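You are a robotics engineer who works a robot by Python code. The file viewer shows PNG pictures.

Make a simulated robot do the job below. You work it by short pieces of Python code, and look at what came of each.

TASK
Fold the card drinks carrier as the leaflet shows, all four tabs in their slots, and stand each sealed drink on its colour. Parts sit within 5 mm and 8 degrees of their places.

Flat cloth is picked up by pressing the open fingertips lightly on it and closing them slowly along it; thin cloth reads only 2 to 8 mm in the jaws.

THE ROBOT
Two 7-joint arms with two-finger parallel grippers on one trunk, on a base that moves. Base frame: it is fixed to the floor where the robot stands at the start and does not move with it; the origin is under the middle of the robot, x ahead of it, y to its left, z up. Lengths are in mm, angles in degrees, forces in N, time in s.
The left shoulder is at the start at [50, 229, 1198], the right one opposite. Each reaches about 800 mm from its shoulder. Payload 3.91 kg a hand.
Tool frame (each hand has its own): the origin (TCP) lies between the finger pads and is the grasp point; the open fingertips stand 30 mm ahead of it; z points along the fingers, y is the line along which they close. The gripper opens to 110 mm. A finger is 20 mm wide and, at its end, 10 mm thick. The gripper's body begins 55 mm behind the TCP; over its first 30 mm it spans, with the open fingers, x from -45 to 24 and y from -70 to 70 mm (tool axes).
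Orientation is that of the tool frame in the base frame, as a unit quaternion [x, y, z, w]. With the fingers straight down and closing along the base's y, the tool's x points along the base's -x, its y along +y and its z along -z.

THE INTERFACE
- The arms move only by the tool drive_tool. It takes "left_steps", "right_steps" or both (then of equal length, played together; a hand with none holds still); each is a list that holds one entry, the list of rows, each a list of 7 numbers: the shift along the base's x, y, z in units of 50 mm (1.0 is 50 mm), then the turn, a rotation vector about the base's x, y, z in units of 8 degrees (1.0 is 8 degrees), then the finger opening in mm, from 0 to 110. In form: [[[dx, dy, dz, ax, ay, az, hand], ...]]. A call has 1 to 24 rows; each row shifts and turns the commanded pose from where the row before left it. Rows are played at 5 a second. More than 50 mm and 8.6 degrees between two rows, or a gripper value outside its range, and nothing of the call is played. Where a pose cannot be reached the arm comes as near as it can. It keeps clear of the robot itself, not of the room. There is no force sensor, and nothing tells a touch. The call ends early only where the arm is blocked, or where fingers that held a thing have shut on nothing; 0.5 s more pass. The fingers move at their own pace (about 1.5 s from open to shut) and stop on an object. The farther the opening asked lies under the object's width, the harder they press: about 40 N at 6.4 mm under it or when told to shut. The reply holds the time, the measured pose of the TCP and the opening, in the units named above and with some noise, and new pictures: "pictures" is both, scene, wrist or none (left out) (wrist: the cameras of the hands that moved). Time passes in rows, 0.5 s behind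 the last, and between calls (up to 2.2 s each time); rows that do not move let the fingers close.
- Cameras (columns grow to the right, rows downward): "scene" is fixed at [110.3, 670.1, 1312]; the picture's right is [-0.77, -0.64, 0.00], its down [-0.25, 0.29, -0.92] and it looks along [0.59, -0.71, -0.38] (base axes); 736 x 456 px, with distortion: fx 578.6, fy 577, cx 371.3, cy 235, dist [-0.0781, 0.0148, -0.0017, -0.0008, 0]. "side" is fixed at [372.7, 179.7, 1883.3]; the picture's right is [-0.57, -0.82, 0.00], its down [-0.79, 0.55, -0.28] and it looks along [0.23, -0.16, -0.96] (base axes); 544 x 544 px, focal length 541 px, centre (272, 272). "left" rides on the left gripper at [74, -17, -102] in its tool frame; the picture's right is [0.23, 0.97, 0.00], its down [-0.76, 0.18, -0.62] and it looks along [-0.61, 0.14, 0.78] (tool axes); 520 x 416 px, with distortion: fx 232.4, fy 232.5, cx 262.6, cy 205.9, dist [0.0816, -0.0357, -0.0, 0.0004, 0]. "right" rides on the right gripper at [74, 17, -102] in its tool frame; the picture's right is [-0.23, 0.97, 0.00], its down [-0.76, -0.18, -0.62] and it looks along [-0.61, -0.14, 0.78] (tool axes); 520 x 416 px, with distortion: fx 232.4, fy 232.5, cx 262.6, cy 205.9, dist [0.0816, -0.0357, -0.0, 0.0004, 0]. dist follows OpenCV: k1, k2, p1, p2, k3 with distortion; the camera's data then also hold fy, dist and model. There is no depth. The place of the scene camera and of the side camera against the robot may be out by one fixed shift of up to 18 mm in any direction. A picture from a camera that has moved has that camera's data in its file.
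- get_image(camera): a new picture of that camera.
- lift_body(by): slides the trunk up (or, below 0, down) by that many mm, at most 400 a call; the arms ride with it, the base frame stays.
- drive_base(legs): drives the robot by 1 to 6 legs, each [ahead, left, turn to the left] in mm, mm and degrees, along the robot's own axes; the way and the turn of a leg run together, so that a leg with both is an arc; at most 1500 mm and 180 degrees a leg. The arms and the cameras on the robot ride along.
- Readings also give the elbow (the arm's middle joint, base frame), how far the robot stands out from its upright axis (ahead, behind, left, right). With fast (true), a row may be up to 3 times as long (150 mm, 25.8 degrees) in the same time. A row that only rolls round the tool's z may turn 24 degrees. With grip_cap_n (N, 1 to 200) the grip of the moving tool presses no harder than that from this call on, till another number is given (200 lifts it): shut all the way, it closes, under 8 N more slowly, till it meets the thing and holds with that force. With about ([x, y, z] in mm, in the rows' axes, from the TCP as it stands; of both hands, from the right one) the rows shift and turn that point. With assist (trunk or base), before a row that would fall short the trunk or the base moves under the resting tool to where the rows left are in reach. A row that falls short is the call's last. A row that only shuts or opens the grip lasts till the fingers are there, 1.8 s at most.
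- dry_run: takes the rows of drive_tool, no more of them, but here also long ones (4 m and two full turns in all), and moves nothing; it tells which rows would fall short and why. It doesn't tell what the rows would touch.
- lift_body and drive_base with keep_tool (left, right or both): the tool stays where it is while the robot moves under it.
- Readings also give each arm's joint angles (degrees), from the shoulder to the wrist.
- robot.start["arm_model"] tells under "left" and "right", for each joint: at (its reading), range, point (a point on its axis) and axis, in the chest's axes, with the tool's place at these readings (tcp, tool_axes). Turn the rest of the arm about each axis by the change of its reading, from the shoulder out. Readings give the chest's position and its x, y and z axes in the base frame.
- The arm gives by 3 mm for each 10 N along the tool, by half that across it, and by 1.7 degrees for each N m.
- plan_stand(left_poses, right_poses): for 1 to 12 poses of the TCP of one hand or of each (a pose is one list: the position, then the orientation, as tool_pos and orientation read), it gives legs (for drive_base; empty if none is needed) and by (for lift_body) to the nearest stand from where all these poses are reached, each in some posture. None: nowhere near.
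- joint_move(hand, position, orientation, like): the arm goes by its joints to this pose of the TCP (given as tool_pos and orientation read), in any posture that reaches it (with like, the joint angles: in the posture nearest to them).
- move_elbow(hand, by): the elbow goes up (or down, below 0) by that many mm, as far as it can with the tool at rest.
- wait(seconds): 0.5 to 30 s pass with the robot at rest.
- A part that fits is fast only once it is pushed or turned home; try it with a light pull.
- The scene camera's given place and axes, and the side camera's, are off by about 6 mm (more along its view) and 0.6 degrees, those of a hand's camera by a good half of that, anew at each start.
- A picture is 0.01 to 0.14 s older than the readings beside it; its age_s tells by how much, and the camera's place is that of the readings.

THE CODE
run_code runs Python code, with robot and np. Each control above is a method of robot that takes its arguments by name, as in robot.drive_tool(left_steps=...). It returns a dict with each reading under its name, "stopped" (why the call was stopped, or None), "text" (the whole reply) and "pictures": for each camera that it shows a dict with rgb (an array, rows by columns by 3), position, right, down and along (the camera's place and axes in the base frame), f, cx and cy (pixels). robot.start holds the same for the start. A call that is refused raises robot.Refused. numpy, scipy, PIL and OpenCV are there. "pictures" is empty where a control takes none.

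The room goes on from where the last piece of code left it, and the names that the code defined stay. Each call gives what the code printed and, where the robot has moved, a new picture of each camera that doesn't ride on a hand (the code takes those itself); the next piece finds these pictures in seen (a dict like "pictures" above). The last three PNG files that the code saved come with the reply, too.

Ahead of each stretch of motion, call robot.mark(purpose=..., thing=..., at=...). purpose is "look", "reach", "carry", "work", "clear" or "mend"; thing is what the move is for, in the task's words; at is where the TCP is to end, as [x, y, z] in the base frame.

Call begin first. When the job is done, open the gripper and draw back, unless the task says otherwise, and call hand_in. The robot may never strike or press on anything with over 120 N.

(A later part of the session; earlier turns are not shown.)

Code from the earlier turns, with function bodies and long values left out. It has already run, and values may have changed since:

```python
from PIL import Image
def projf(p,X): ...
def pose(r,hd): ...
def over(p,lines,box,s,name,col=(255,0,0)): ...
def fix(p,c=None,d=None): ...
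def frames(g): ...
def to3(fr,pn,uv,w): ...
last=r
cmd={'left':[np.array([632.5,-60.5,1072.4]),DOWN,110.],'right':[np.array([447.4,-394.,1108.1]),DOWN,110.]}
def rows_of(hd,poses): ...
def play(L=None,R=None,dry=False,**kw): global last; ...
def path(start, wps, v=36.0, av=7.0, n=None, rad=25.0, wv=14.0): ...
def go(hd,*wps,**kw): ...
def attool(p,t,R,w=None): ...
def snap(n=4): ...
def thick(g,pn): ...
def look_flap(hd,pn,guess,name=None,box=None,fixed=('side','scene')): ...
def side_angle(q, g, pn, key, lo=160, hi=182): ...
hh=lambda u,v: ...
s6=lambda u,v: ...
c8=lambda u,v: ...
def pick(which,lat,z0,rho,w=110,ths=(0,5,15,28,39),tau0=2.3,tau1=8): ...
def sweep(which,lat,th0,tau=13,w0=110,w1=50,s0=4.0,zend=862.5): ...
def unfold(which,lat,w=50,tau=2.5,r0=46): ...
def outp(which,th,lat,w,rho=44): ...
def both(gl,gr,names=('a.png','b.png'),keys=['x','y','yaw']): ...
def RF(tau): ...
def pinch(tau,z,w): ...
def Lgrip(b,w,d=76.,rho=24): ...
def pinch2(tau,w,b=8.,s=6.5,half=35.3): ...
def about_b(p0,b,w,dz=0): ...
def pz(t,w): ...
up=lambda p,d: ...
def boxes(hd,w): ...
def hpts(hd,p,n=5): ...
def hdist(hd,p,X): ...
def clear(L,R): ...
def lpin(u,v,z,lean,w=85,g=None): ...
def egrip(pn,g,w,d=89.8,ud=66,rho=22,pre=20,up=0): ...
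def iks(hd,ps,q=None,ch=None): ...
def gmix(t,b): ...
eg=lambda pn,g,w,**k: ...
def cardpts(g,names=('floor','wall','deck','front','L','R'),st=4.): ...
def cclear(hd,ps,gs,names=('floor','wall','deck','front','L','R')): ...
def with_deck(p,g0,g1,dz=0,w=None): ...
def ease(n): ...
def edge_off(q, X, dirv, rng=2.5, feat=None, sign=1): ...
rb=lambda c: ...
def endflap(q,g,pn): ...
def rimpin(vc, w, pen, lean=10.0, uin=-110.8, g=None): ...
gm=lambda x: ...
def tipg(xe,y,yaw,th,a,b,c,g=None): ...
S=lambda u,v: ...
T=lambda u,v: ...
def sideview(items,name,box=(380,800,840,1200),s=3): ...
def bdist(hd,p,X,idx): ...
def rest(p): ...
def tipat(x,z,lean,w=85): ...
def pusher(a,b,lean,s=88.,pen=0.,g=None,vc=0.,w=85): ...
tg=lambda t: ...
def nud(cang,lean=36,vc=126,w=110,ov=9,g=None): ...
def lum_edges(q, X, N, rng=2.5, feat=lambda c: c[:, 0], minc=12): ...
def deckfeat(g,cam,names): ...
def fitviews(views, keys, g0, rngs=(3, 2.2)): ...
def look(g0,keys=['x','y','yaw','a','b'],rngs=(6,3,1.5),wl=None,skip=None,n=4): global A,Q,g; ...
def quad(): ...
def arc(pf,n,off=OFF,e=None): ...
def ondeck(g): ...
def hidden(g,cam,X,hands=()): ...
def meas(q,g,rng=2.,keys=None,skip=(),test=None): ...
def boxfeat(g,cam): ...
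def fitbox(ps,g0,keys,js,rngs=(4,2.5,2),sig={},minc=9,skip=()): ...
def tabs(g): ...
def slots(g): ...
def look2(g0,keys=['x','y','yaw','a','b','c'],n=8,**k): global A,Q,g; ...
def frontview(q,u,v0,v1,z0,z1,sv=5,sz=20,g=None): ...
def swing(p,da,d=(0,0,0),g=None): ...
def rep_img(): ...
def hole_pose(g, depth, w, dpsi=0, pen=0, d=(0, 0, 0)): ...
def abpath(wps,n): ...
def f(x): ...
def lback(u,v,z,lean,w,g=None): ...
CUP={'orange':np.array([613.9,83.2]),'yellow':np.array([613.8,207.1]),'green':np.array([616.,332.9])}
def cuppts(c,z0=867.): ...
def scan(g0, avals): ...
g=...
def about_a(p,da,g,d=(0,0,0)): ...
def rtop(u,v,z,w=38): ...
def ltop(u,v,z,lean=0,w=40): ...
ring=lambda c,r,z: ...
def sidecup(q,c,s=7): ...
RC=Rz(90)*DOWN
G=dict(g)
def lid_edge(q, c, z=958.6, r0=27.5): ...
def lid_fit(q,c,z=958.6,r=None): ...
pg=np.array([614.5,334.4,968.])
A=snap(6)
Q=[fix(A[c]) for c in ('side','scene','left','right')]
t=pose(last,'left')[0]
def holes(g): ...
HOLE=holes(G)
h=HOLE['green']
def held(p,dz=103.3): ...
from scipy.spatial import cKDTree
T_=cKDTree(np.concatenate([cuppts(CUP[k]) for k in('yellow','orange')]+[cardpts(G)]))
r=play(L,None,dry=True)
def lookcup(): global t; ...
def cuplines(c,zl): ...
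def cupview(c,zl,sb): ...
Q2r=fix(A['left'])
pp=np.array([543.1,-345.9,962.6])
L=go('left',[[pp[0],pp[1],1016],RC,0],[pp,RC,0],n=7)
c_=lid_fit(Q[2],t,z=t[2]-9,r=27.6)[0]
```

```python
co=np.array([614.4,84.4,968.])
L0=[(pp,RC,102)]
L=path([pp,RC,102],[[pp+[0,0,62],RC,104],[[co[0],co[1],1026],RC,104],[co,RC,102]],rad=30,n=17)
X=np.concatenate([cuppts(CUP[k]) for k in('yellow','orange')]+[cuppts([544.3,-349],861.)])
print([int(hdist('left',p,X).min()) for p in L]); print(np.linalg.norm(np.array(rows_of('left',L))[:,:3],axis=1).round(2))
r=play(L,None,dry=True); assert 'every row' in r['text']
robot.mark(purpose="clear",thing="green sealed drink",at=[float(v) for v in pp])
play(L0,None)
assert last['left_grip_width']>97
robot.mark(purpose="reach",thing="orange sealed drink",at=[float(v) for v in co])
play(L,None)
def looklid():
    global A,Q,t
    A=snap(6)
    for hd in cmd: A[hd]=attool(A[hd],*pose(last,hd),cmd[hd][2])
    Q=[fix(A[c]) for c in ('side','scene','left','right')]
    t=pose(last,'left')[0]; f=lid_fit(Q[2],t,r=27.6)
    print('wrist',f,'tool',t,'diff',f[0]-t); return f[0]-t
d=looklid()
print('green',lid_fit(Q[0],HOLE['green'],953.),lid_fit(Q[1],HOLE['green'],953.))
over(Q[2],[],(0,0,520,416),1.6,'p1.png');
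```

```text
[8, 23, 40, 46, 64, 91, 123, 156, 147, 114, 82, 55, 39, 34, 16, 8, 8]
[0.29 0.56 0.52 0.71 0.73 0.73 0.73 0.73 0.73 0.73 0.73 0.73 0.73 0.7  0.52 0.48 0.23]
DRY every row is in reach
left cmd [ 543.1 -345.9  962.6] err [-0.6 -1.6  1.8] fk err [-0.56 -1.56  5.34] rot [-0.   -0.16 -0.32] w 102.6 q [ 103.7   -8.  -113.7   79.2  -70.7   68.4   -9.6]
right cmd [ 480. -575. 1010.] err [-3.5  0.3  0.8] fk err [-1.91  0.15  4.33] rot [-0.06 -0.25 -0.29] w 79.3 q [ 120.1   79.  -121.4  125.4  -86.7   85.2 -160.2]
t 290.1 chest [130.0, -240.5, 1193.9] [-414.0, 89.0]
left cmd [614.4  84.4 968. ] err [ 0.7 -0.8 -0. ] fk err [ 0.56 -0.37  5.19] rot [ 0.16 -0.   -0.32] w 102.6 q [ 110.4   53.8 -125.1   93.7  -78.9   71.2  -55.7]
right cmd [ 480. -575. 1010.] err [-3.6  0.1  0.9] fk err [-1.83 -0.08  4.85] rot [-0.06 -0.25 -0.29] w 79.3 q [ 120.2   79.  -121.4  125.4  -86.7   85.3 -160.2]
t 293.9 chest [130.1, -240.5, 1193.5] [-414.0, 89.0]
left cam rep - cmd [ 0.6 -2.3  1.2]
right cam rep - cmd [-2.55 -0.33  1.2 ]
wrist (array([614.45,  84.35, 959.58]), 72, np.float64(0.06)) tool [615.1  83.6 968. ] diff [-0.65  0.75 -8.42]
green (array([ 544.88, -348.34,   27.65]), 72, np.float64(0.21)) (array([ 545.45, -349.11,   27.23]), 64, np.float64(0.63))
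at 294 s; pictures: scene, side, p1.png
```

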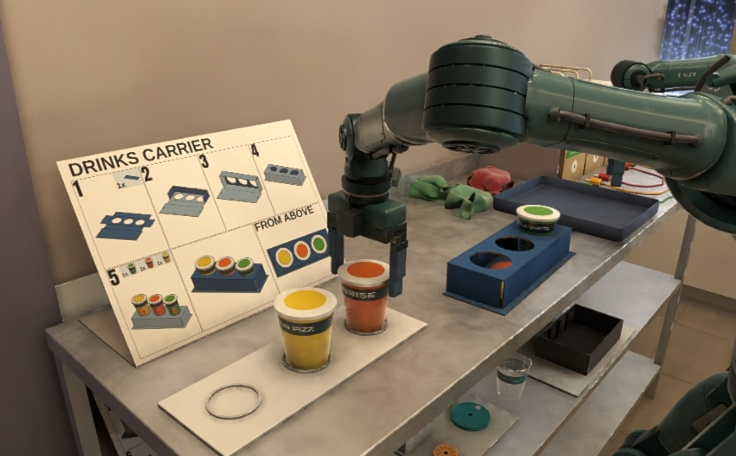

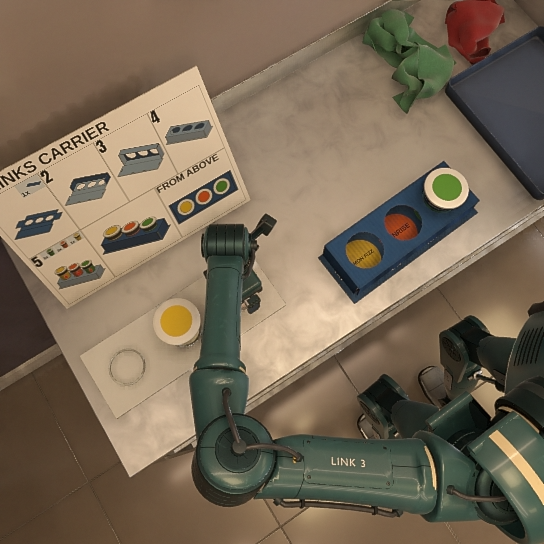

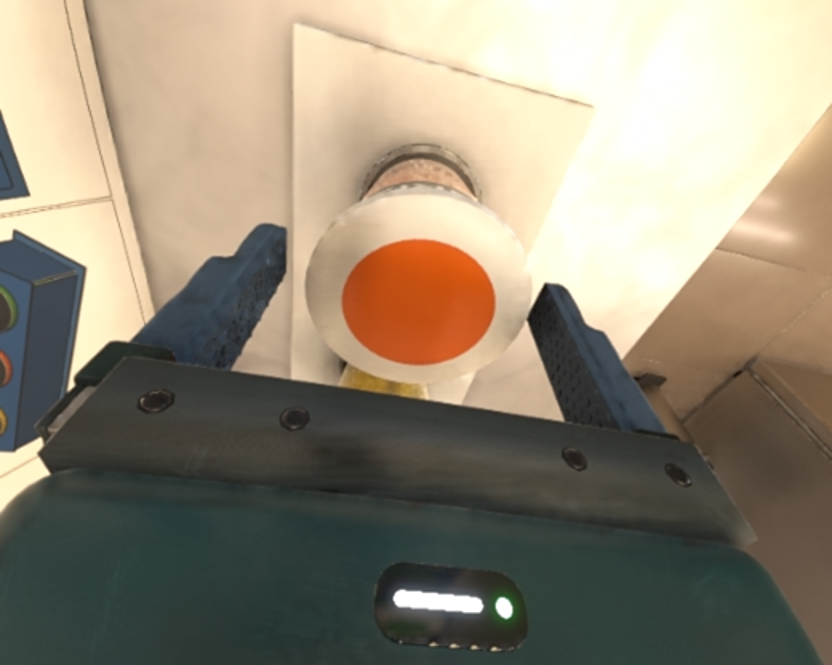

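```python
play([(co,RC,0)],None,grip_cap_n=15)
assert 79<last['left_grip_width']<85
d=looklid()
po=np.array([540.2,-250.8,962.4])
L=go('left',[[co[0],co[1],1040],RC,0],[[566,-110,1056],RC,0],[[po[0],po[1],1056],RC,0],[[po[0],po[1],1028],RC,0],rad=45,n=14)
T_=cKDTree(np.concatenate([cuppts(CUP['yellow']),cuppts([544.9,-348.4],861.),cardpts(G)]))
print([int(T_.query(held(p))[0].min()) for p in L]); print(np.round(rows_of('left',L),2)[:,:3].tolist())
r=play(L,None,dry=True); assert 'every row' in r['text']
robot.mark(purpose="carry",thing="orange sealed drink",at=[float(v) for v in po])
play(L,None)
lookcup()
c_=lid_fit(Q[2],t,z=t[2]-9,r=27.6)[0]
cupview(c_[:2]+[0,1],c_[2]-2,None)
```

```text
left cmd [614.4  84.4 968. ] err [ 0.7 -1.2  0. ] fk err [ 1.12 -1.73  5.66] rot [ 0.16 -0.16 -0.32] w 82.6 q [ 110.4   53.7 -125.    93.8  -79.    71.1  -55.6]
right cmd [ 480. -575. 1010.] err [-3.6  0.1  0.8] fk err [-1.83 -0.08  4.85] rot [-0.06 -0.25 -0.29] w 79.3 q [ 120.2   79.  -121.4  125.4  -86.7   85.3 -160.2]
t 296.0 chest [130.0, -240.5, 1193.4] [-414.0, 89.0]
left cam rep - cmd [ 0.6 -2.7  1.3]
right cam rep - cmd [-2.55 -0.43  1.2 ]
wrist (array([615.45,  84.28, 959.52]), 72, np.float64(0.06)) tool [615.1  83.2 968. ] diff [ 0.35  1.08 -8.48]
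[39, 45, 61, 92, 82, 52, 36, 37, 39, 39, 39, 34, 23, 12]
[[0.0, 0.0, 0.29], [-0.0, -0.01, 0.58], [-0.06, -0.25, 0.49], [-0.15, -0.6, 0.16], [-0.18, -0.71, 0.06], [-0.18, -0.71, 0.06], [-0.18, -0.71, 0.06], [-0.17, -0.71, 0.05], [-0.15, -0.71, 0.02], [-0.13, -0.72, 0.0], [-0.13, -0.72, 0.0], [-0.13, -0.7, -0.01], [-0.03, -0.17, -0.32], [0.0, 0.0, -0.23]]
DRY every row is in reach
left cmd [ 540.2 -250.8 1028. ] err [-2.  -1.2  1.1] fk err [-0.7  -1.01  5.12] rot [-0.   -0.16 -0.08] w 82.6 q [ 112.7   10.6 -111.2   97.4  -69.    71.7  -10.8]
right cmd [ 480. -575. 1010.] err [-3.6  0.2  0.8] fk err [-1.83 -0.08  4.85] rot [-0.06 -0.25 -0.18] w 79.3 q [ 120.2   79.  -121.4  125.4  -86.7   85.3 -160.2]
t 299.3 chest [130.1, -240.5, 1193.6] [-414.0, 89.0]
left cam rep - cmd [-0.9 -1.9  1. ]
right cam rep - cmd [-2.45 -0.33  1.2 ]
{'x': (593.45, 0.08), 'y': (-250.52, 0.21), 'yaw': (1.91, 0.04), 'a': (88.27, 0.18), 'b': (92.1, 0.25), 'c': (88.55, 0.2)} [ 1.63 -0.53 -1.35 -0.01 -0.01  0.07  0.56 -1.18  0.88  0.04 -0.63  0.05]
si:fl_near 25 -0.12 | si:fl_L 5 -0.50 | si:front_tipL 7 0.07 | si:fl_R 1 -0.19 | si:front_R 5 -0.28 | si:front_tipR 1 0.07 | si:front_tipM 1 -0.10 | si:hole0 7 -0.45 | si:disc0 4 0.09 | si:hole1 5 1.18 | si:disc1 3 0.16 | si:back 3 -1.09 | sc:fl_near 30 0.06 | sc:fl_L 12 -0.01 | sc:wall_L 8 -0.53 | sc:front_tipL 11 -0.03 | sc:fl_R 1 -0.40 | sc:front_R 7 0.00 | sc:front_tipR 3 0.17 | sc:front_tipM 8 -0.03 | sc:hole-1 4 0.67 | sc:disc-1 2 0.94 | sc:disc0 8 0.05 | sc:back 21 0.01 | le:hole0 6 0.01 | le:disc0 1 0.07 | le:back 14 -0.01 | ri:fl_near 13 0.01 | ri:fl_R 3 -0.05 | ri:front_tipR 9 -0.08 | ri:front_tipM 3 0.07 | ri:hole-1 3 0.16 | ri:hole0 1 -0.10
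front tab: behind slot by 0.18, above floor -3.33; end tab: behind by 1.87, above floor -2.89, v -149.62
lid (array([ 540.2 , -251.36, 1019.07]), 69, np.float64(0.07)) tool [ 538.2 -252.  1029.1] holes {'yellow': array([ 539.03, -157.19,  914.63]), 'orange': array([ 542.2 , -252.23,  914.63]), 'green': array([ 545.37, -347.26,  914.63])}
at 299 s; pictures: scene, side, p2.png, p1.png
```

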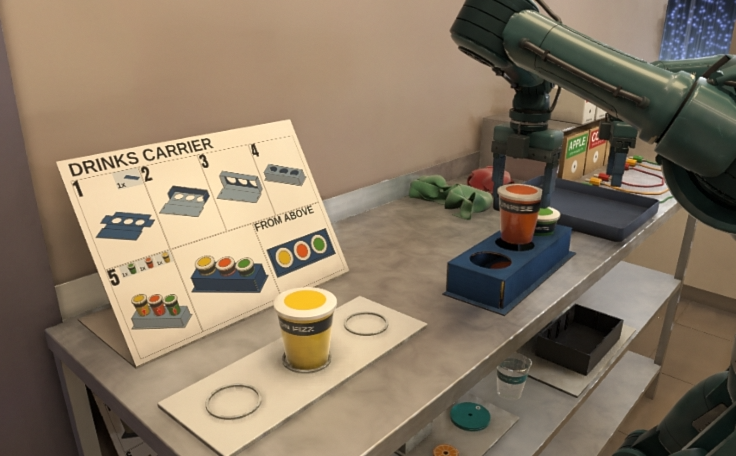

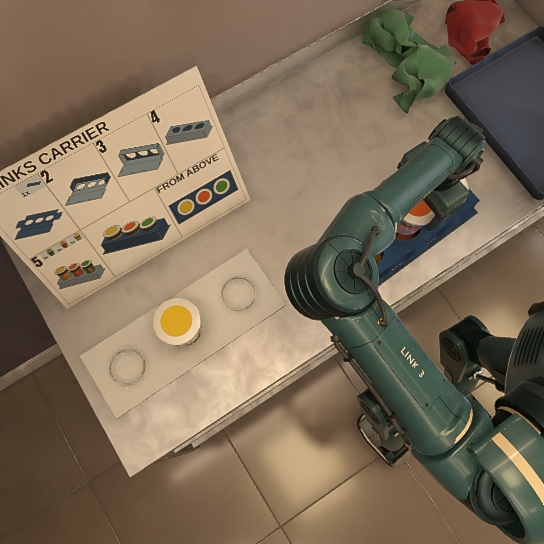

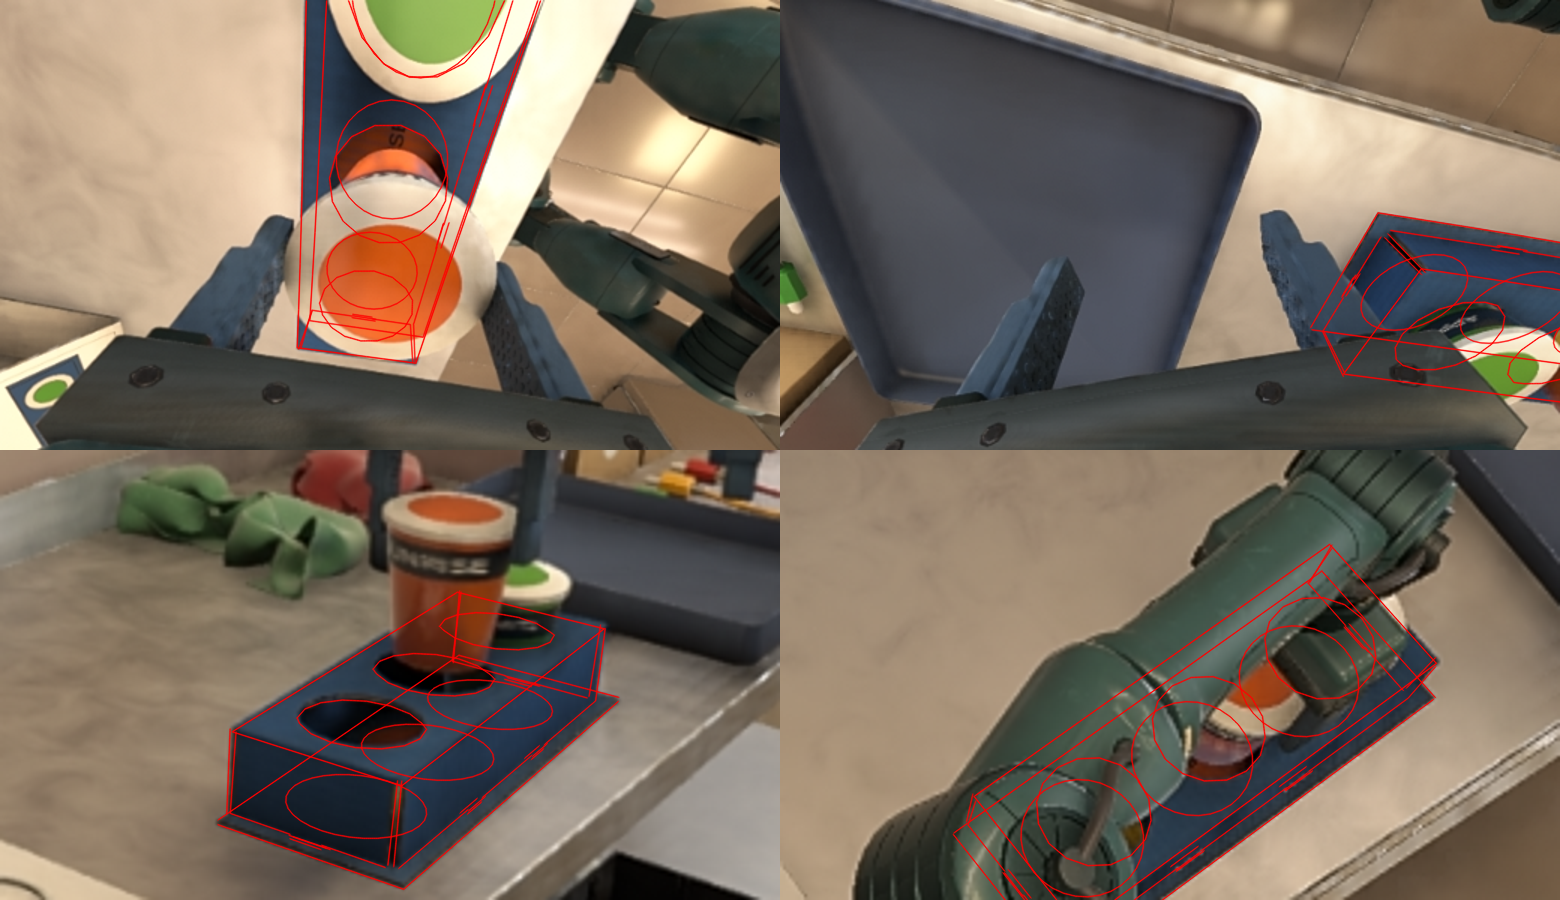

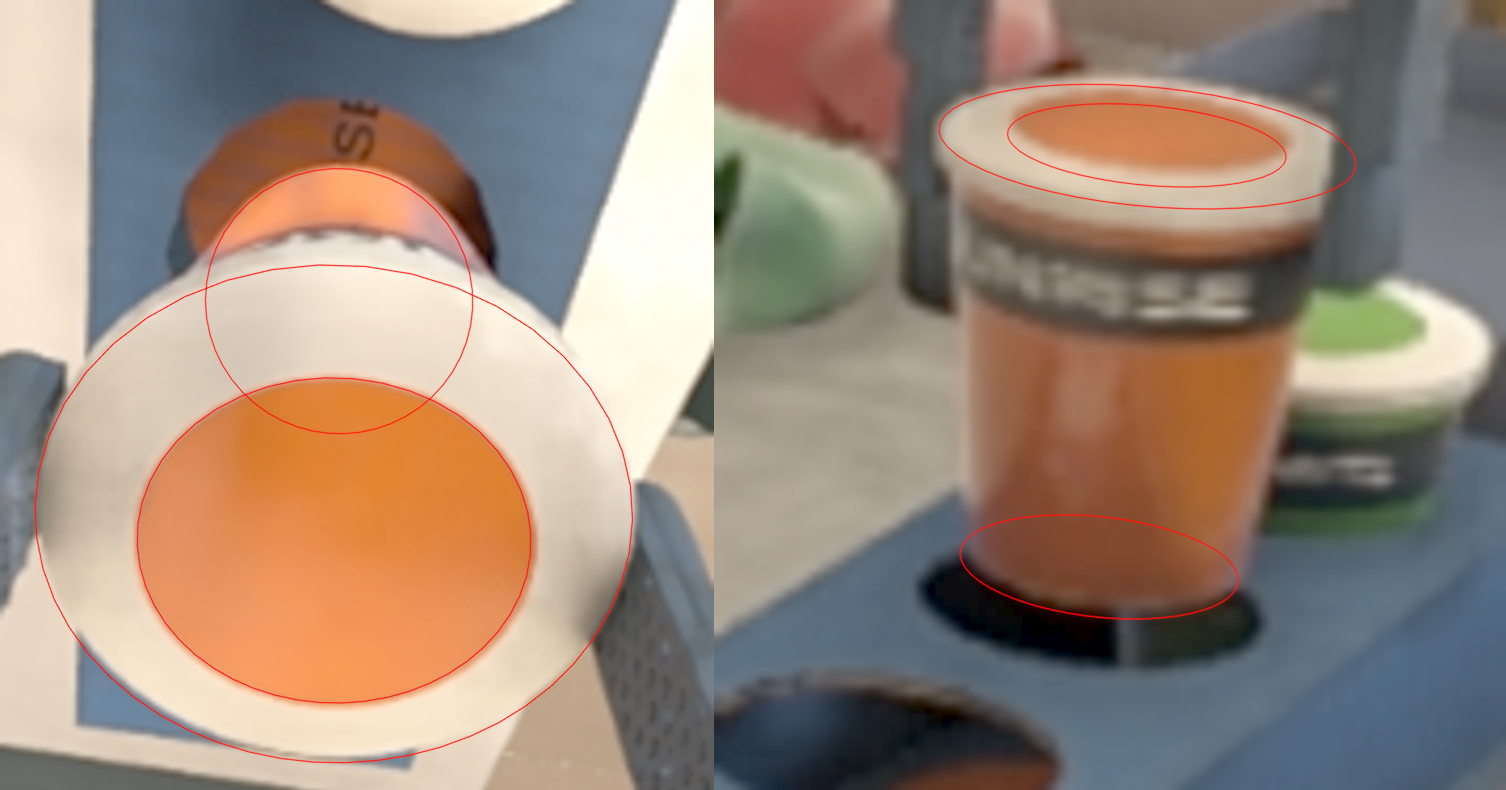

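```python
po=np.array([540.9,-251.2,962.2])
L=go('left',[[po[0],po[1],1014],RC,0],[po,RC,0],n=7)
play(L,None)
lookcup()
print('raw',lid_fit(fix(A['left']),t,z=t[2]-9,r=27.6)[0]-t)
```

```text
left cmd [ 540.9 -251.2  962.2] err [ 0.1 -1.3  1.7] fk err [-0.04 -1.6   5.2 ] rot [-0.08 -0.24 -0.08] w 82.6 q [ 106.9    8.3 -116.7   96.7  -74.8   64.9   -9.1]
right cmd [ 480. -575. 1010.] err [-3.5  0.1  0.8] fk err [-1.83 -0.08  4.85] rot [-0.06 -0.25 -0.29] w 79.3 q [ 120.2   79.  -121.4  125.4  -86.7   85.3 -160.2]
t 301.0 chest [130.1, -240.5, 1193.6] [-414.0, 89.0]
left cam rep - cmd [-0.2 -2.3  0.7]
right cam rep - cmd [-2.45 -0.43  1.2 ]
{'x': (593.47, 0.09), 'y': (-250.53, 0.19), 'yaw': (1.9, 0.04), 'a': (88.21, 0.19), 'b': (92.05, 0.25), 'c': (88.44, 0.2)} [ 0.89 -0.87 -2.04  0.01 -0.01 -0.    1.92 -0.51  0.51  0.   -0.12  0.13]
si:fl_near 28 -0.12 | si:fl_L 3 0.91 | si:front_tipL 7 -0.06 | si:fl_R 1 -0.18 | si:front_R 5 -0.30 | si:front_tipR 1 0.03 | si:hole0 11 -0.04 | si:hole1 12 0.08 | si:disc1 2 0.03 | si:back 1 -0.38 | sc:fl_near 30 0.07 | sc:fl_L 12 -0.01 | sc:wall_L 8 -0.56 | sc:front_tipL 12 -0.02 | sc:fl_R 1 -0.39 | sc:front_R 7 -0.03 | sc:front_tipR 4 0.19 | sc:front_tipM 8 0.01 | sc:hole-1 6 0.08 | sc:disc-1 6 0.58 | sc:hole0 9 -0.03 | sc:disc0 1 1.11 | sc:back 21 -0.03 | le:hole0 12 0.02 | le:back 11 0.01 | ri:fl_near 13 0.02 | ri:fl_R 3 -0.04 | ri:front_tipR 9 -0.03 | ri:front_tipM 3 0.08 | ri:hole-1 4 0.55 | ri:hole0 1 -1.32
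front tab: behind slot by 0.02, above floor -3.11; end tab: behind by 1.82, above floor -2.79, v -149.62
lid (array([ 542.25, -252.24,  953.23]), 70, np.float64(0.09)) tool [ 541.  -252.5  963.9] holes {'yellow': array([ 539.12, -157.19,  914.74]), 'orange': array([ 542.27, -252.23,  914.74]), 'green': array([ 545.43, -347.26,  914.74])}
raw [ 0.38  1.14 -8.67]
at 301 s; pictures: scene, side, p2.png
```

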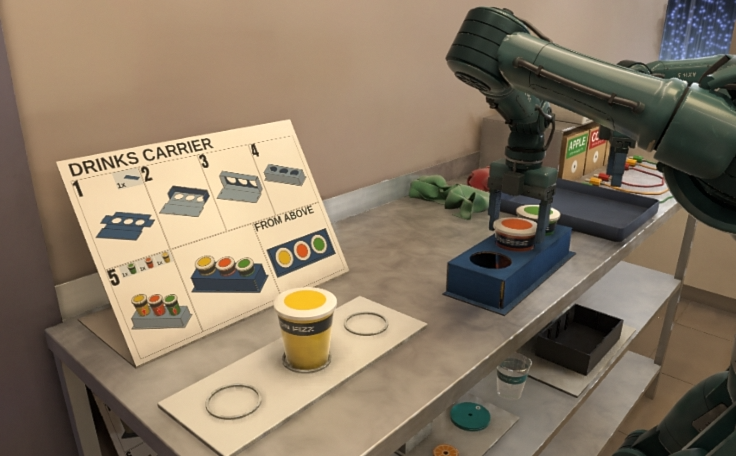

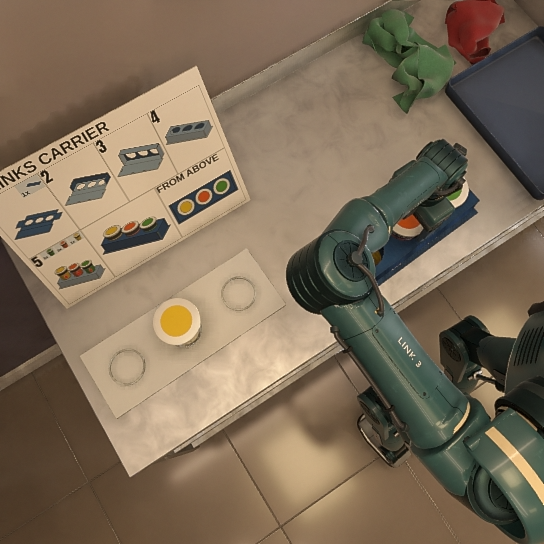

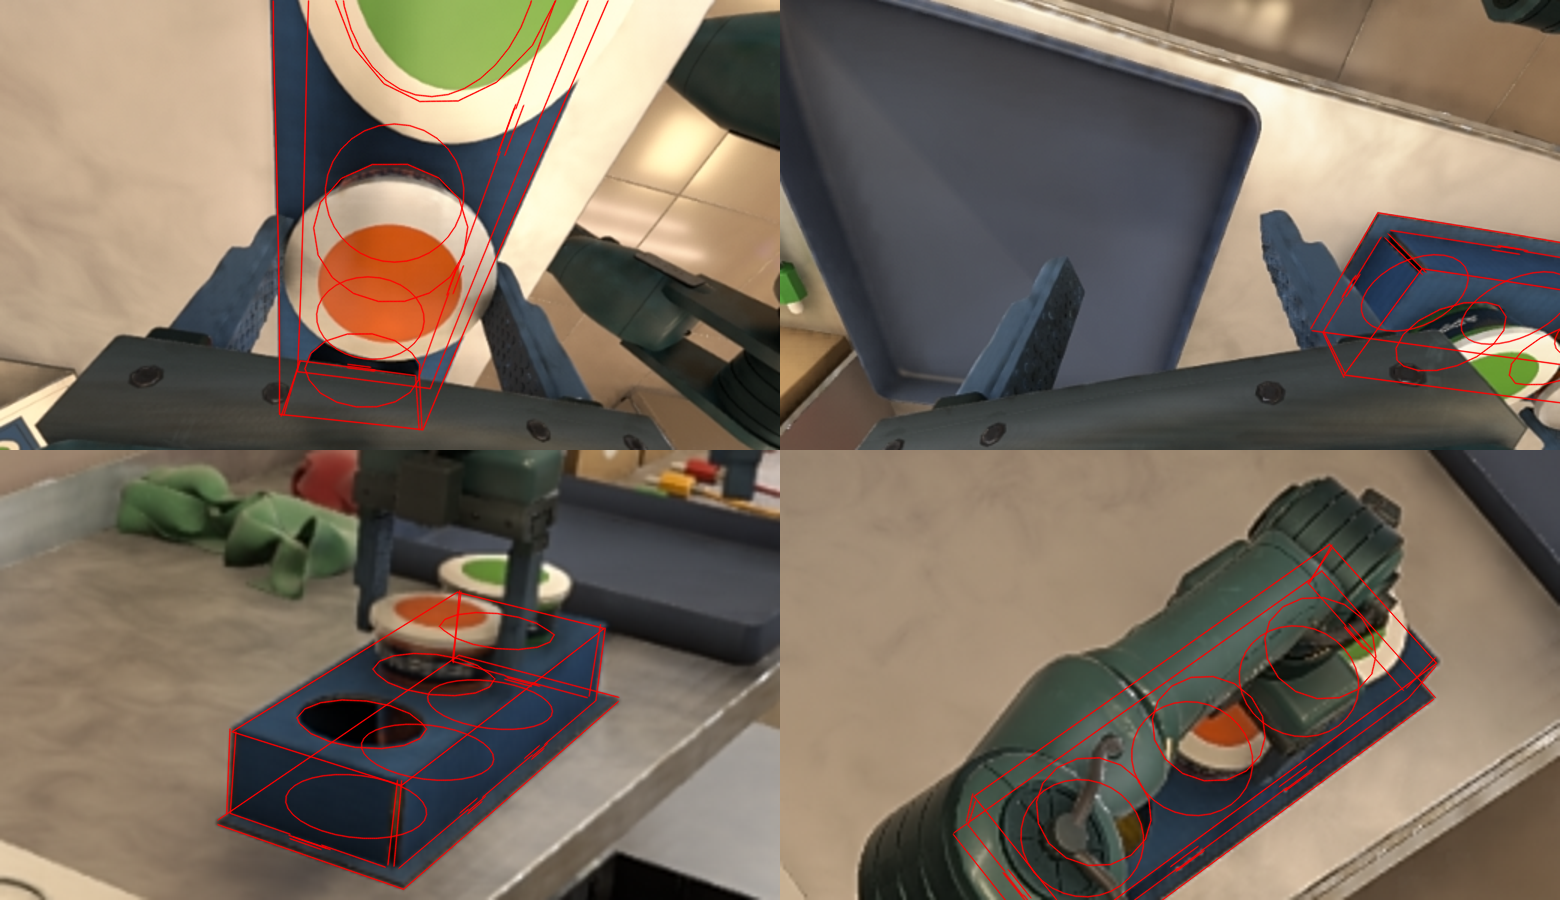

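```python
cy_=np.array([612.6,208.8,968.])
L0=[(po,RC,102)]
L=path([po,RC,102],[[po+[0,0,62],RC,102],[[cy_[0],cy_[1],1026],RC,102],[cy_,RC,102]],rad=30,n=18)
X=np.concatenate([cuppts(CUP['yellow']),cuppts([544.9,-348.4],861.),cuppts([542.2,-252.2],861.)])
print([int(hdist('left',p,X).min()) for p in L])
r=play(L,None,dry=True); assert 'every row' in r['text']
robot.mark(purpose="clear",thing="orange sealed drink",at=[float(v) for v in po])
play(L0,None)
assert last['left_grip_width']>97
robot.mark(purpose="reach",thing="yellow sealed drink",at=[float(v) for v in cy_])
play(L,None)
d=looklid()
for k in('green','orange'): print(k,lid_fit(Q[0],HOLE[k],953.),lid_fit(Q[1],HOLE[k],953.))
over(Q[2],[],(0,0,520,416),1.6,'p1.png');
```

```text
[7, 21, 39, 45, 62, 88, 119, 152, 178, 144, 111, 79, 53, 38, 34, 15, 8, 8]
DRY every row is in reach
left cmd [ 540.9 -251.2  962.2] err [-0.5 -1.  -0.3] fk err [-0.03 -1.32  4.08] rot [-0.16 -0.16 -0.08] w 102.2 q [ 106.8    8.3 -116.8   96.7  -74.9   64.8   -9. ]
right cmd [ 480. -575. 1010.] err [-3.6  0.1  0.7] fk err [-1.83 -0.08  4.85] rot [-0.06 -0.25 -0.29] w 79.3 q [ 120.2   79.  -121.4  125.4  -86.7   85.3 -160.2]
t 301.5 chest [130.0, -240.5, 1193.6] [-414.0, 89.0]
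left cmd [612.6 208.8 968. ] err [-0.2 -0.8  1.3] fk err [ 0.27 -1.2   4.32] rot [-0.08 -0.24 -0.08] w 102.2 q [ 107.7   64.5 -121.8   82.1  -80.1   75.4  -75.9]
right cmd [ 480. -575. 1010.] err [-3.7  0.1  0.8] fk err [-1.83 -0.08  4.85] rot [-0.06 -0.25 -0.29] w 79.3 q [ 120.2   79.  -121.4  125.4  -86.7   85.3 -160.2]
t 305.7 chest [130.0, -240.6, 1193.7] [-414.0, 89.0]
left cam rep - cmd [ 0.2 -1.5  0.1]
right cam rep - cmd [-2.55 -0.43  1.2 ]
wrist (array([613.2 , 207.88, 961.27]), 72, np.float64(0.07)) tool [612.4 208.  969.3] diff [ 0.8  -0.12 -8.03]
green (array([ 544.88, -348.34,   27.65]), 72, np.float64(0.21)) (array([ 545.45, -349.11,   27.22]), 64, np.float64(0.62))
orange (array([ 542.13, -252.66,   27.59]), 72, np.float64(0.14)) (array([ 542.55, -253.65,   27.06]), 71, np.float64(0.53))
at 306 s; pictures: scene, side, p1.png
```

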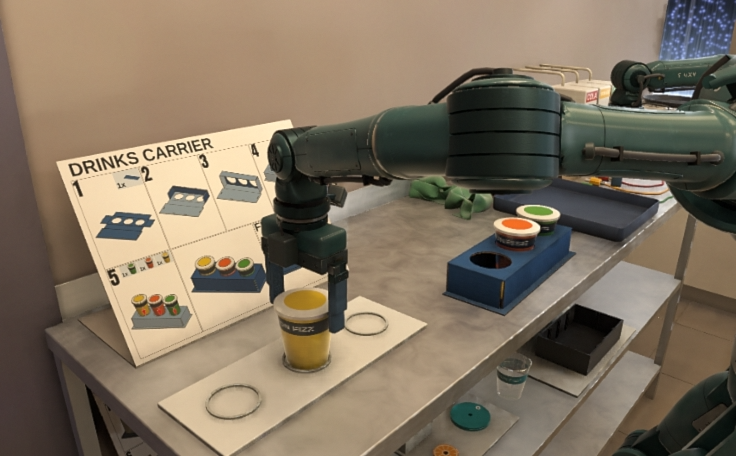

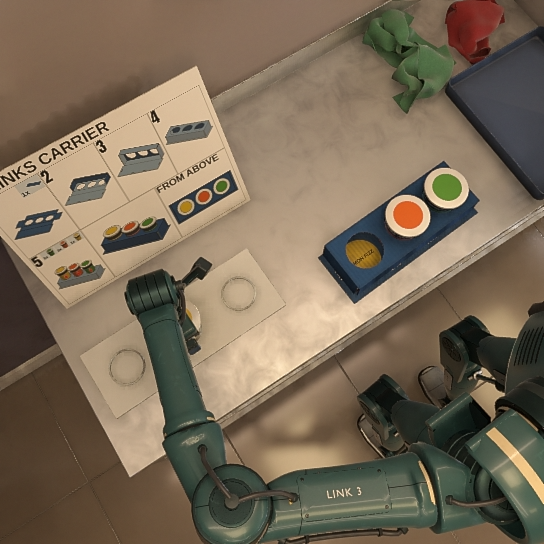

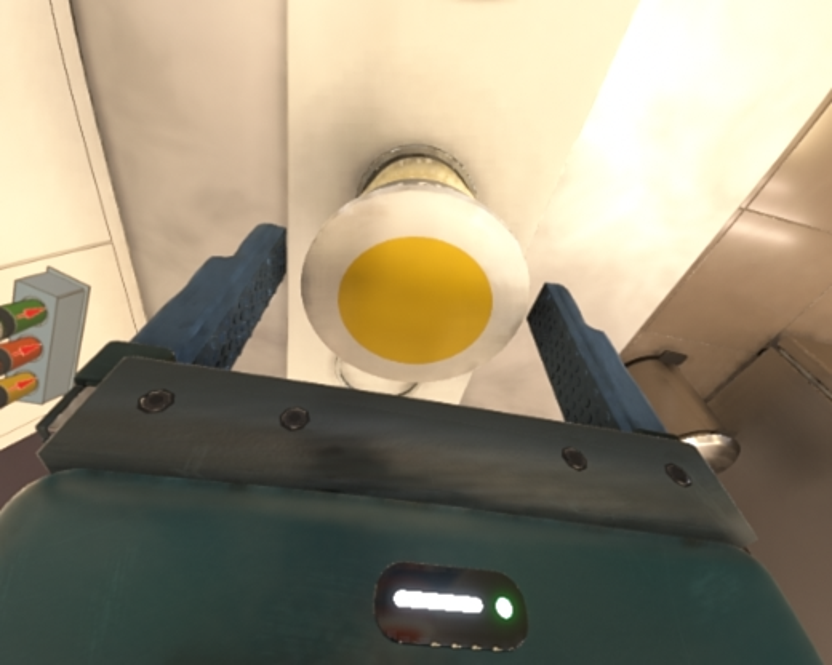

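```python
play([(cy_,RC,0)],None,grip_cap_n=15)
assert 79<last['left_grip_width']<85
d=looklid()
py_=np.array([537.8,-155.3,962.2])
L=go('left',[[cy_[0],cy_[1],1030],RC,0],[[560,-40,1054],RC,0],[[py_[0],py_[1],1054],RC,0],[[py_[0],py_[1],1028],RC,0],rad=45,n=15)
T_=cKDTree(np.concatenate([cuppts([542.2,-252.6],861.),cuppts([544.9,-348.4],861.),cardpts(G)]))
print([int(T_.query(held(p))[0].min()) for p in L])
r=play(L,None,dry=True); assert 'every row' in r['text']
robot.mark(purpose="carry",thing="yellow sealed drink",at=[float(v) for v in py_])
play(L,None)
lookcup()
c_=lid_fit(Q[2],t,z=t[2]-9,r=27.6)[0]
cupview(c_[:2],c_[2],None)
```

```text
left cmd [612.6 208.8 968. ] err [ 0.  -0.8  1.4] fk err [ 0.14 -0.55  4.42] rot [-0.08 -0.08 -0.08] w 82.6 q [ 107.7   64.5 -121.8   82.   -80.1   75.5  -75.9]
right cmd [ 480. -575. 1010.] err [-3.6  0.1  0.8] fk err [-1.83 -0.08  4.85] rot [-0.06 -0.25 -0.29] w 79.3 q [ 120.2   79.  -121.4  125.4  -86.7   85.3 -160.2]
t 307.8 chest [130.0, -240.5, 1193.7] [-414.0, 89.0]
left cam rep - cmd [ 0.5 -1.5  0.1]
right cam rep - cmd [-2.55 -0.43  1.2 ]
wrist (array([612.93, 207.84, 961.35]), 72, np.float64(0.07)) tool [612.6 208.  969.4] diff [ 0.33 -0.16 -8.05]
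[269, 271, 260, 230, 198, 164, 131, 100, 70, 45, 37, 37, 34, 22, 12]
DRY every row is in reach
left cmd [ 537.8 -155.3 1028. ] err [ 0.  -0.6  0. ] fk err [ 0.63 -1.45  3.95] rot [ 0.08 -0.24 -0.49] w 82.6 q [ 113.7   27.7 -113.2  109.   -73.5   72.9  -15.8]
right cmd [ 480. -575. 1010.] err [-3.5  0.2  0.9] fk err [-1.68 -0.08  4.33] rot [-0.06 -0.25 -0.18] w 79.3 q [ 120.1   79.  -121.4  125.4  -86.8   85.2 -160.2]
t 311.2 chest [130.1, -240.4, 1194.1] [-414.0, 89.0]
left cam rep - cmd [ 1.5 -2.1 -0.2]
right cam rep - cmd [-2.45 -0.33  1.2 ]
{'x': (593.47, 0.08), 'y': (-250.52, 0.19), 'yaw': (1.88, 0.04), 'a': (88.02, 0.21), 'b': (92.37, 0.28), 'c': (88.21, 0.23)} [ 1.71 -0.18 -4.09 -0.01 -0.09  0.09  1.79 -0.73  0.59  0.03 -0.1   0.03]
si:fl_near 30 -0.13 | si:fl_L 8 -0.14 | si:front_tipL 5 -0.08 | si:fl_R 1 -0.16 | si:front_R 5 -0.23 | si:front_tipR 2 0.09 | si:front_tipM 1 0.29 | si:hole-1 3 0.26 | si:hole1 7 0.11 | si:disc1 1 1.32 | sc:fl_near 30 0.06 | sc:fl_L 12 -0.01 | sc:wall_L 8 -0.67 | sc:front_tipL 12 -0.04 | sc:fl_R 1 -0.38 | sc:front_R 7 0.02 | sc:front_tipR 8 0.12 | sc:front_tipM 8 -0.03 | sc:hole-1 14 0.04 | sc:disc-1 6 0.60 | sc:hole0 6 0.23 | sc:disc0 1 1.15 | sc:back 12 -0.11 | le:hole1 10 0.06 | le:disc1 2 -0.46 | le:back 10 0.03 | ri:fl_near 13 0.00 | ri:fl_R 3 -0.05 | ri:front_tipR 9 -0.08 | ri:front_tipM 3 0.09 | ri:hole-1 4 0.52 | ri:hole0 1 -1.01
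front tab: behind slot by 0.10, above floor -3.36; end tab: behind by 2.12, above floor -2.91, v -149.62
lid (array([ 539.9 , -156.11, 1015.77]), 58, np.float64(0.09)) tool [ 537.8 -155.9 1028. ] holes {'yellow': array([ 539.34, -157.15,  914.61]), 'orange': array([ 542.46, -252.19,  914.61]), 'green': array([ 545.58, -347.23,  914.61])}
at 311 s; pictures: scene, side, p2.png, p1.png
```

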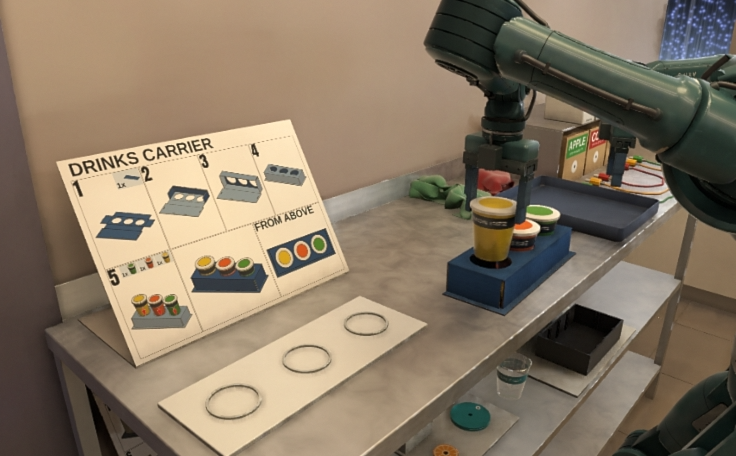

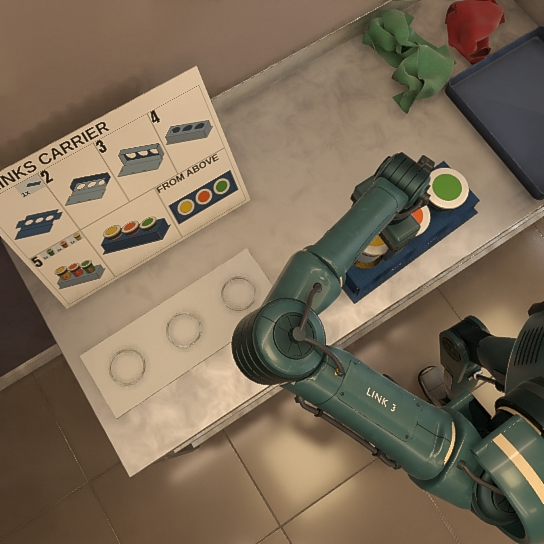

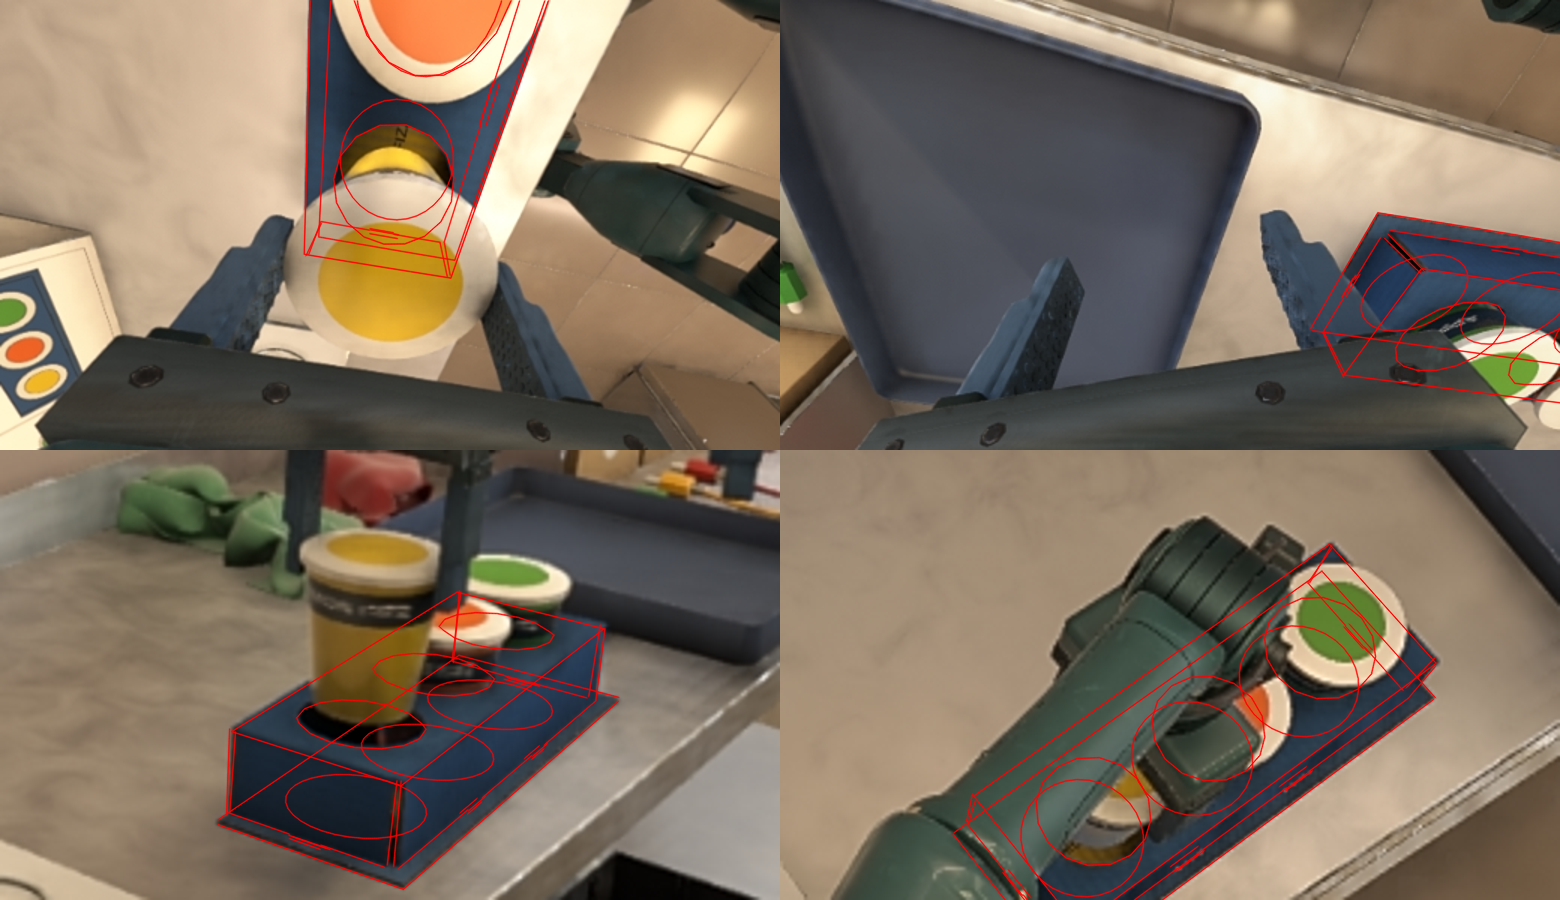

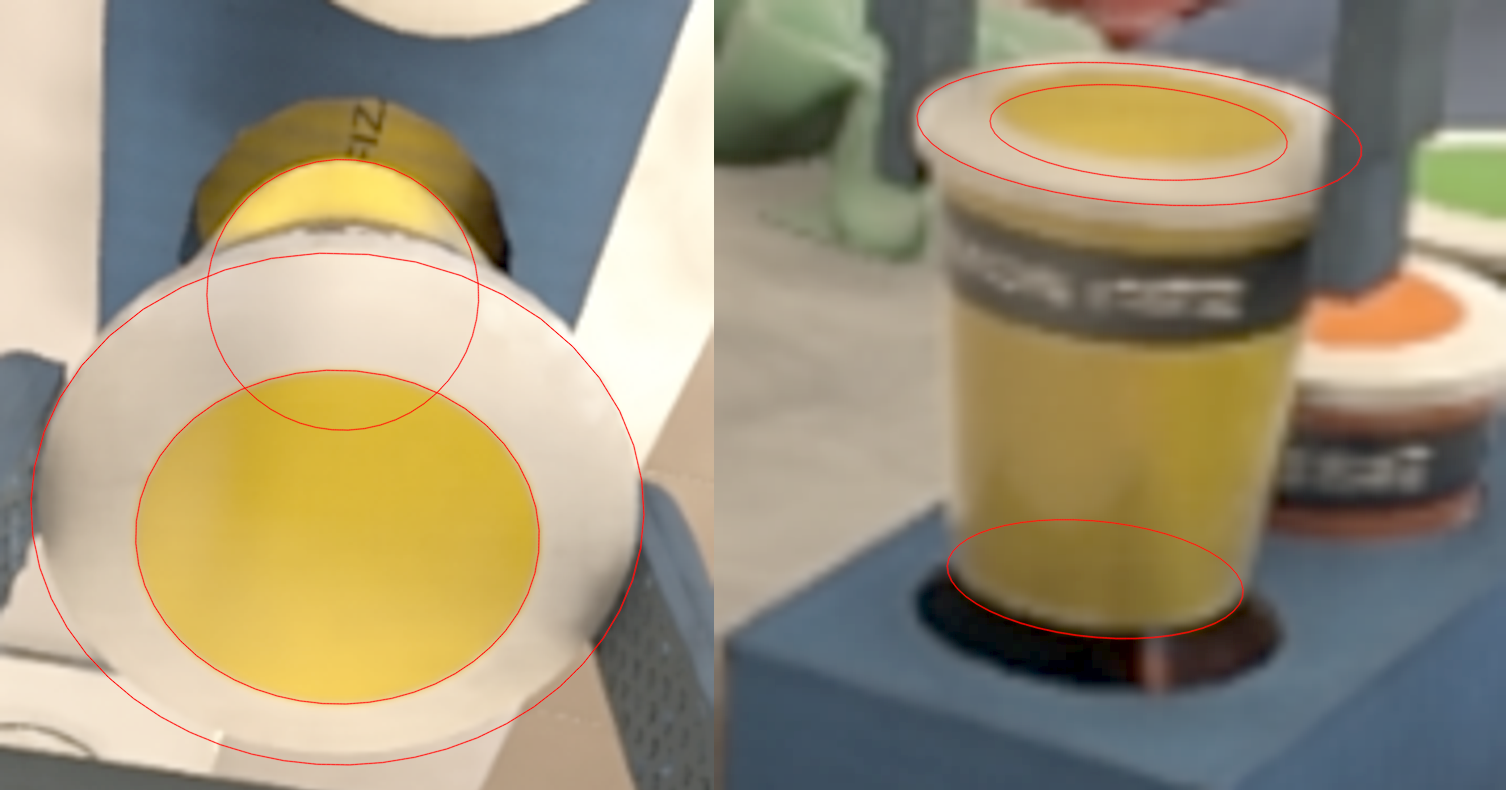

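```python
py_=np.array([537.2,-155.2,961.9])
L=go('left',[[py_[0],py_[1],1014],RC,0],[py_,RC,0],n=7)
play(L,None)
lookcup()
print('raw',lid_fit(fix(A['left']),t,z=t[2]-9,r=27.6)[0]-t)
print('scene',lid_fit(Q[1],HOLE['yellow'],953.))
```

```text
left cmd [ 537.2 -155.2  961.9] err [ 1.6 -1.   1.2] fk err [ 1.49 -0.67  4.63] rot [-0.   -0.32 -0.49] w 82.6 q [ 106.7   26.3 -117.4  108.6  -81.4   66.9  -13.3]
right cmd [ 480. -575. 1010.] err [-3.6  0.1  0.8] fk err [-1.68 -0.08  4.33] rot [-0.06 -0.25 -0.29] w 79.3 q [ 120.1   79.  -121.4  125.4  -86.8   85.2 -160.2]
t 313.1 chest [130.1, -240.6, 1194.2] [-414.0, 89.0]
left cam rep - cmd [ 1.7 -2.1 -0. ]
right cam rep - cmd [-2.45 -0.43  1.1 ]
{'x': (593.49, 0.08), 'y': (-250.45, 0.19), 'yaw': (1.91, 0.04), 'a': (88.15, 0.19), 'b': (92.12, 0.26), 'c': (88.37, 0.21)} [ 0.33 -0.66 -1.42 -0.01  0.01  0.    1.93 -0.67  0.71  0.   -0.11  0.12]
si:fl_near 30 -0.12 | si:fl_L 10 0.59 | si:front_tipL 5 -0.07 | si:fl_R 1 -0.16 | si:front_R 5 -0.24 | si:front_tipR 1 -0.12 | si:front_tipM 1 0.44 | si:hole-1 3 0.29 | si:hole1 9 -0.02 | si:back 2 -0.15 | sc:fl_near 30 0.07 | sc:fl_L 12 -0.02 | sc:wall_L 8 -0.61 | sc:front_tipL 12 0.01 | sc:fl_R 1 -0.39 | sc:wall_R 2 -0.28 | sc:front_R 7 0.01 | sc:front_tipR 8 0.13 | sc:front_tipM 8 -0.03 | sc:hole-1 10 0.55 | sc:disc-1 3 1.30 | sc:hole0 7 -0.07 | sc:disc0 3 1.32 | sc:hole1 10 0.36 | sc:back 12 -0.10 | le:hole1 13 -0.03 | le:back 11 0.02 | ri:fl_near 13 0.03 | ri:fl_R 3 -0.06 | ri:front_tipR 9 -0.08 | ri:front_tipM 3 0.09 | ri:hole-1 4 0.56 | ri:hole0 1 -1.33
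front tab: behind slot by 0.02, above floor -3.13; end tab: behind by 1.88, above floor -2.80, v -149.62
lid (array([ 539.51, -156.73,  953.33]), 72, np.float64(0.08)) tool [ 538.8 -156.2  963.1] holes {'yellow': array([ 539.19, -157.12,  914.73]), 'orange': array([ 542.36, -252.16,  914.73]), 'green': array([ 545.52, -347.19,  914.73])}
raw [ 0.39  0.08 -8.29]
scene (array([ 540.46, -158.57,   27.4 ]), 63, np.float64(0.46))
at 313 s; pictures: scene, side, p2.png
```

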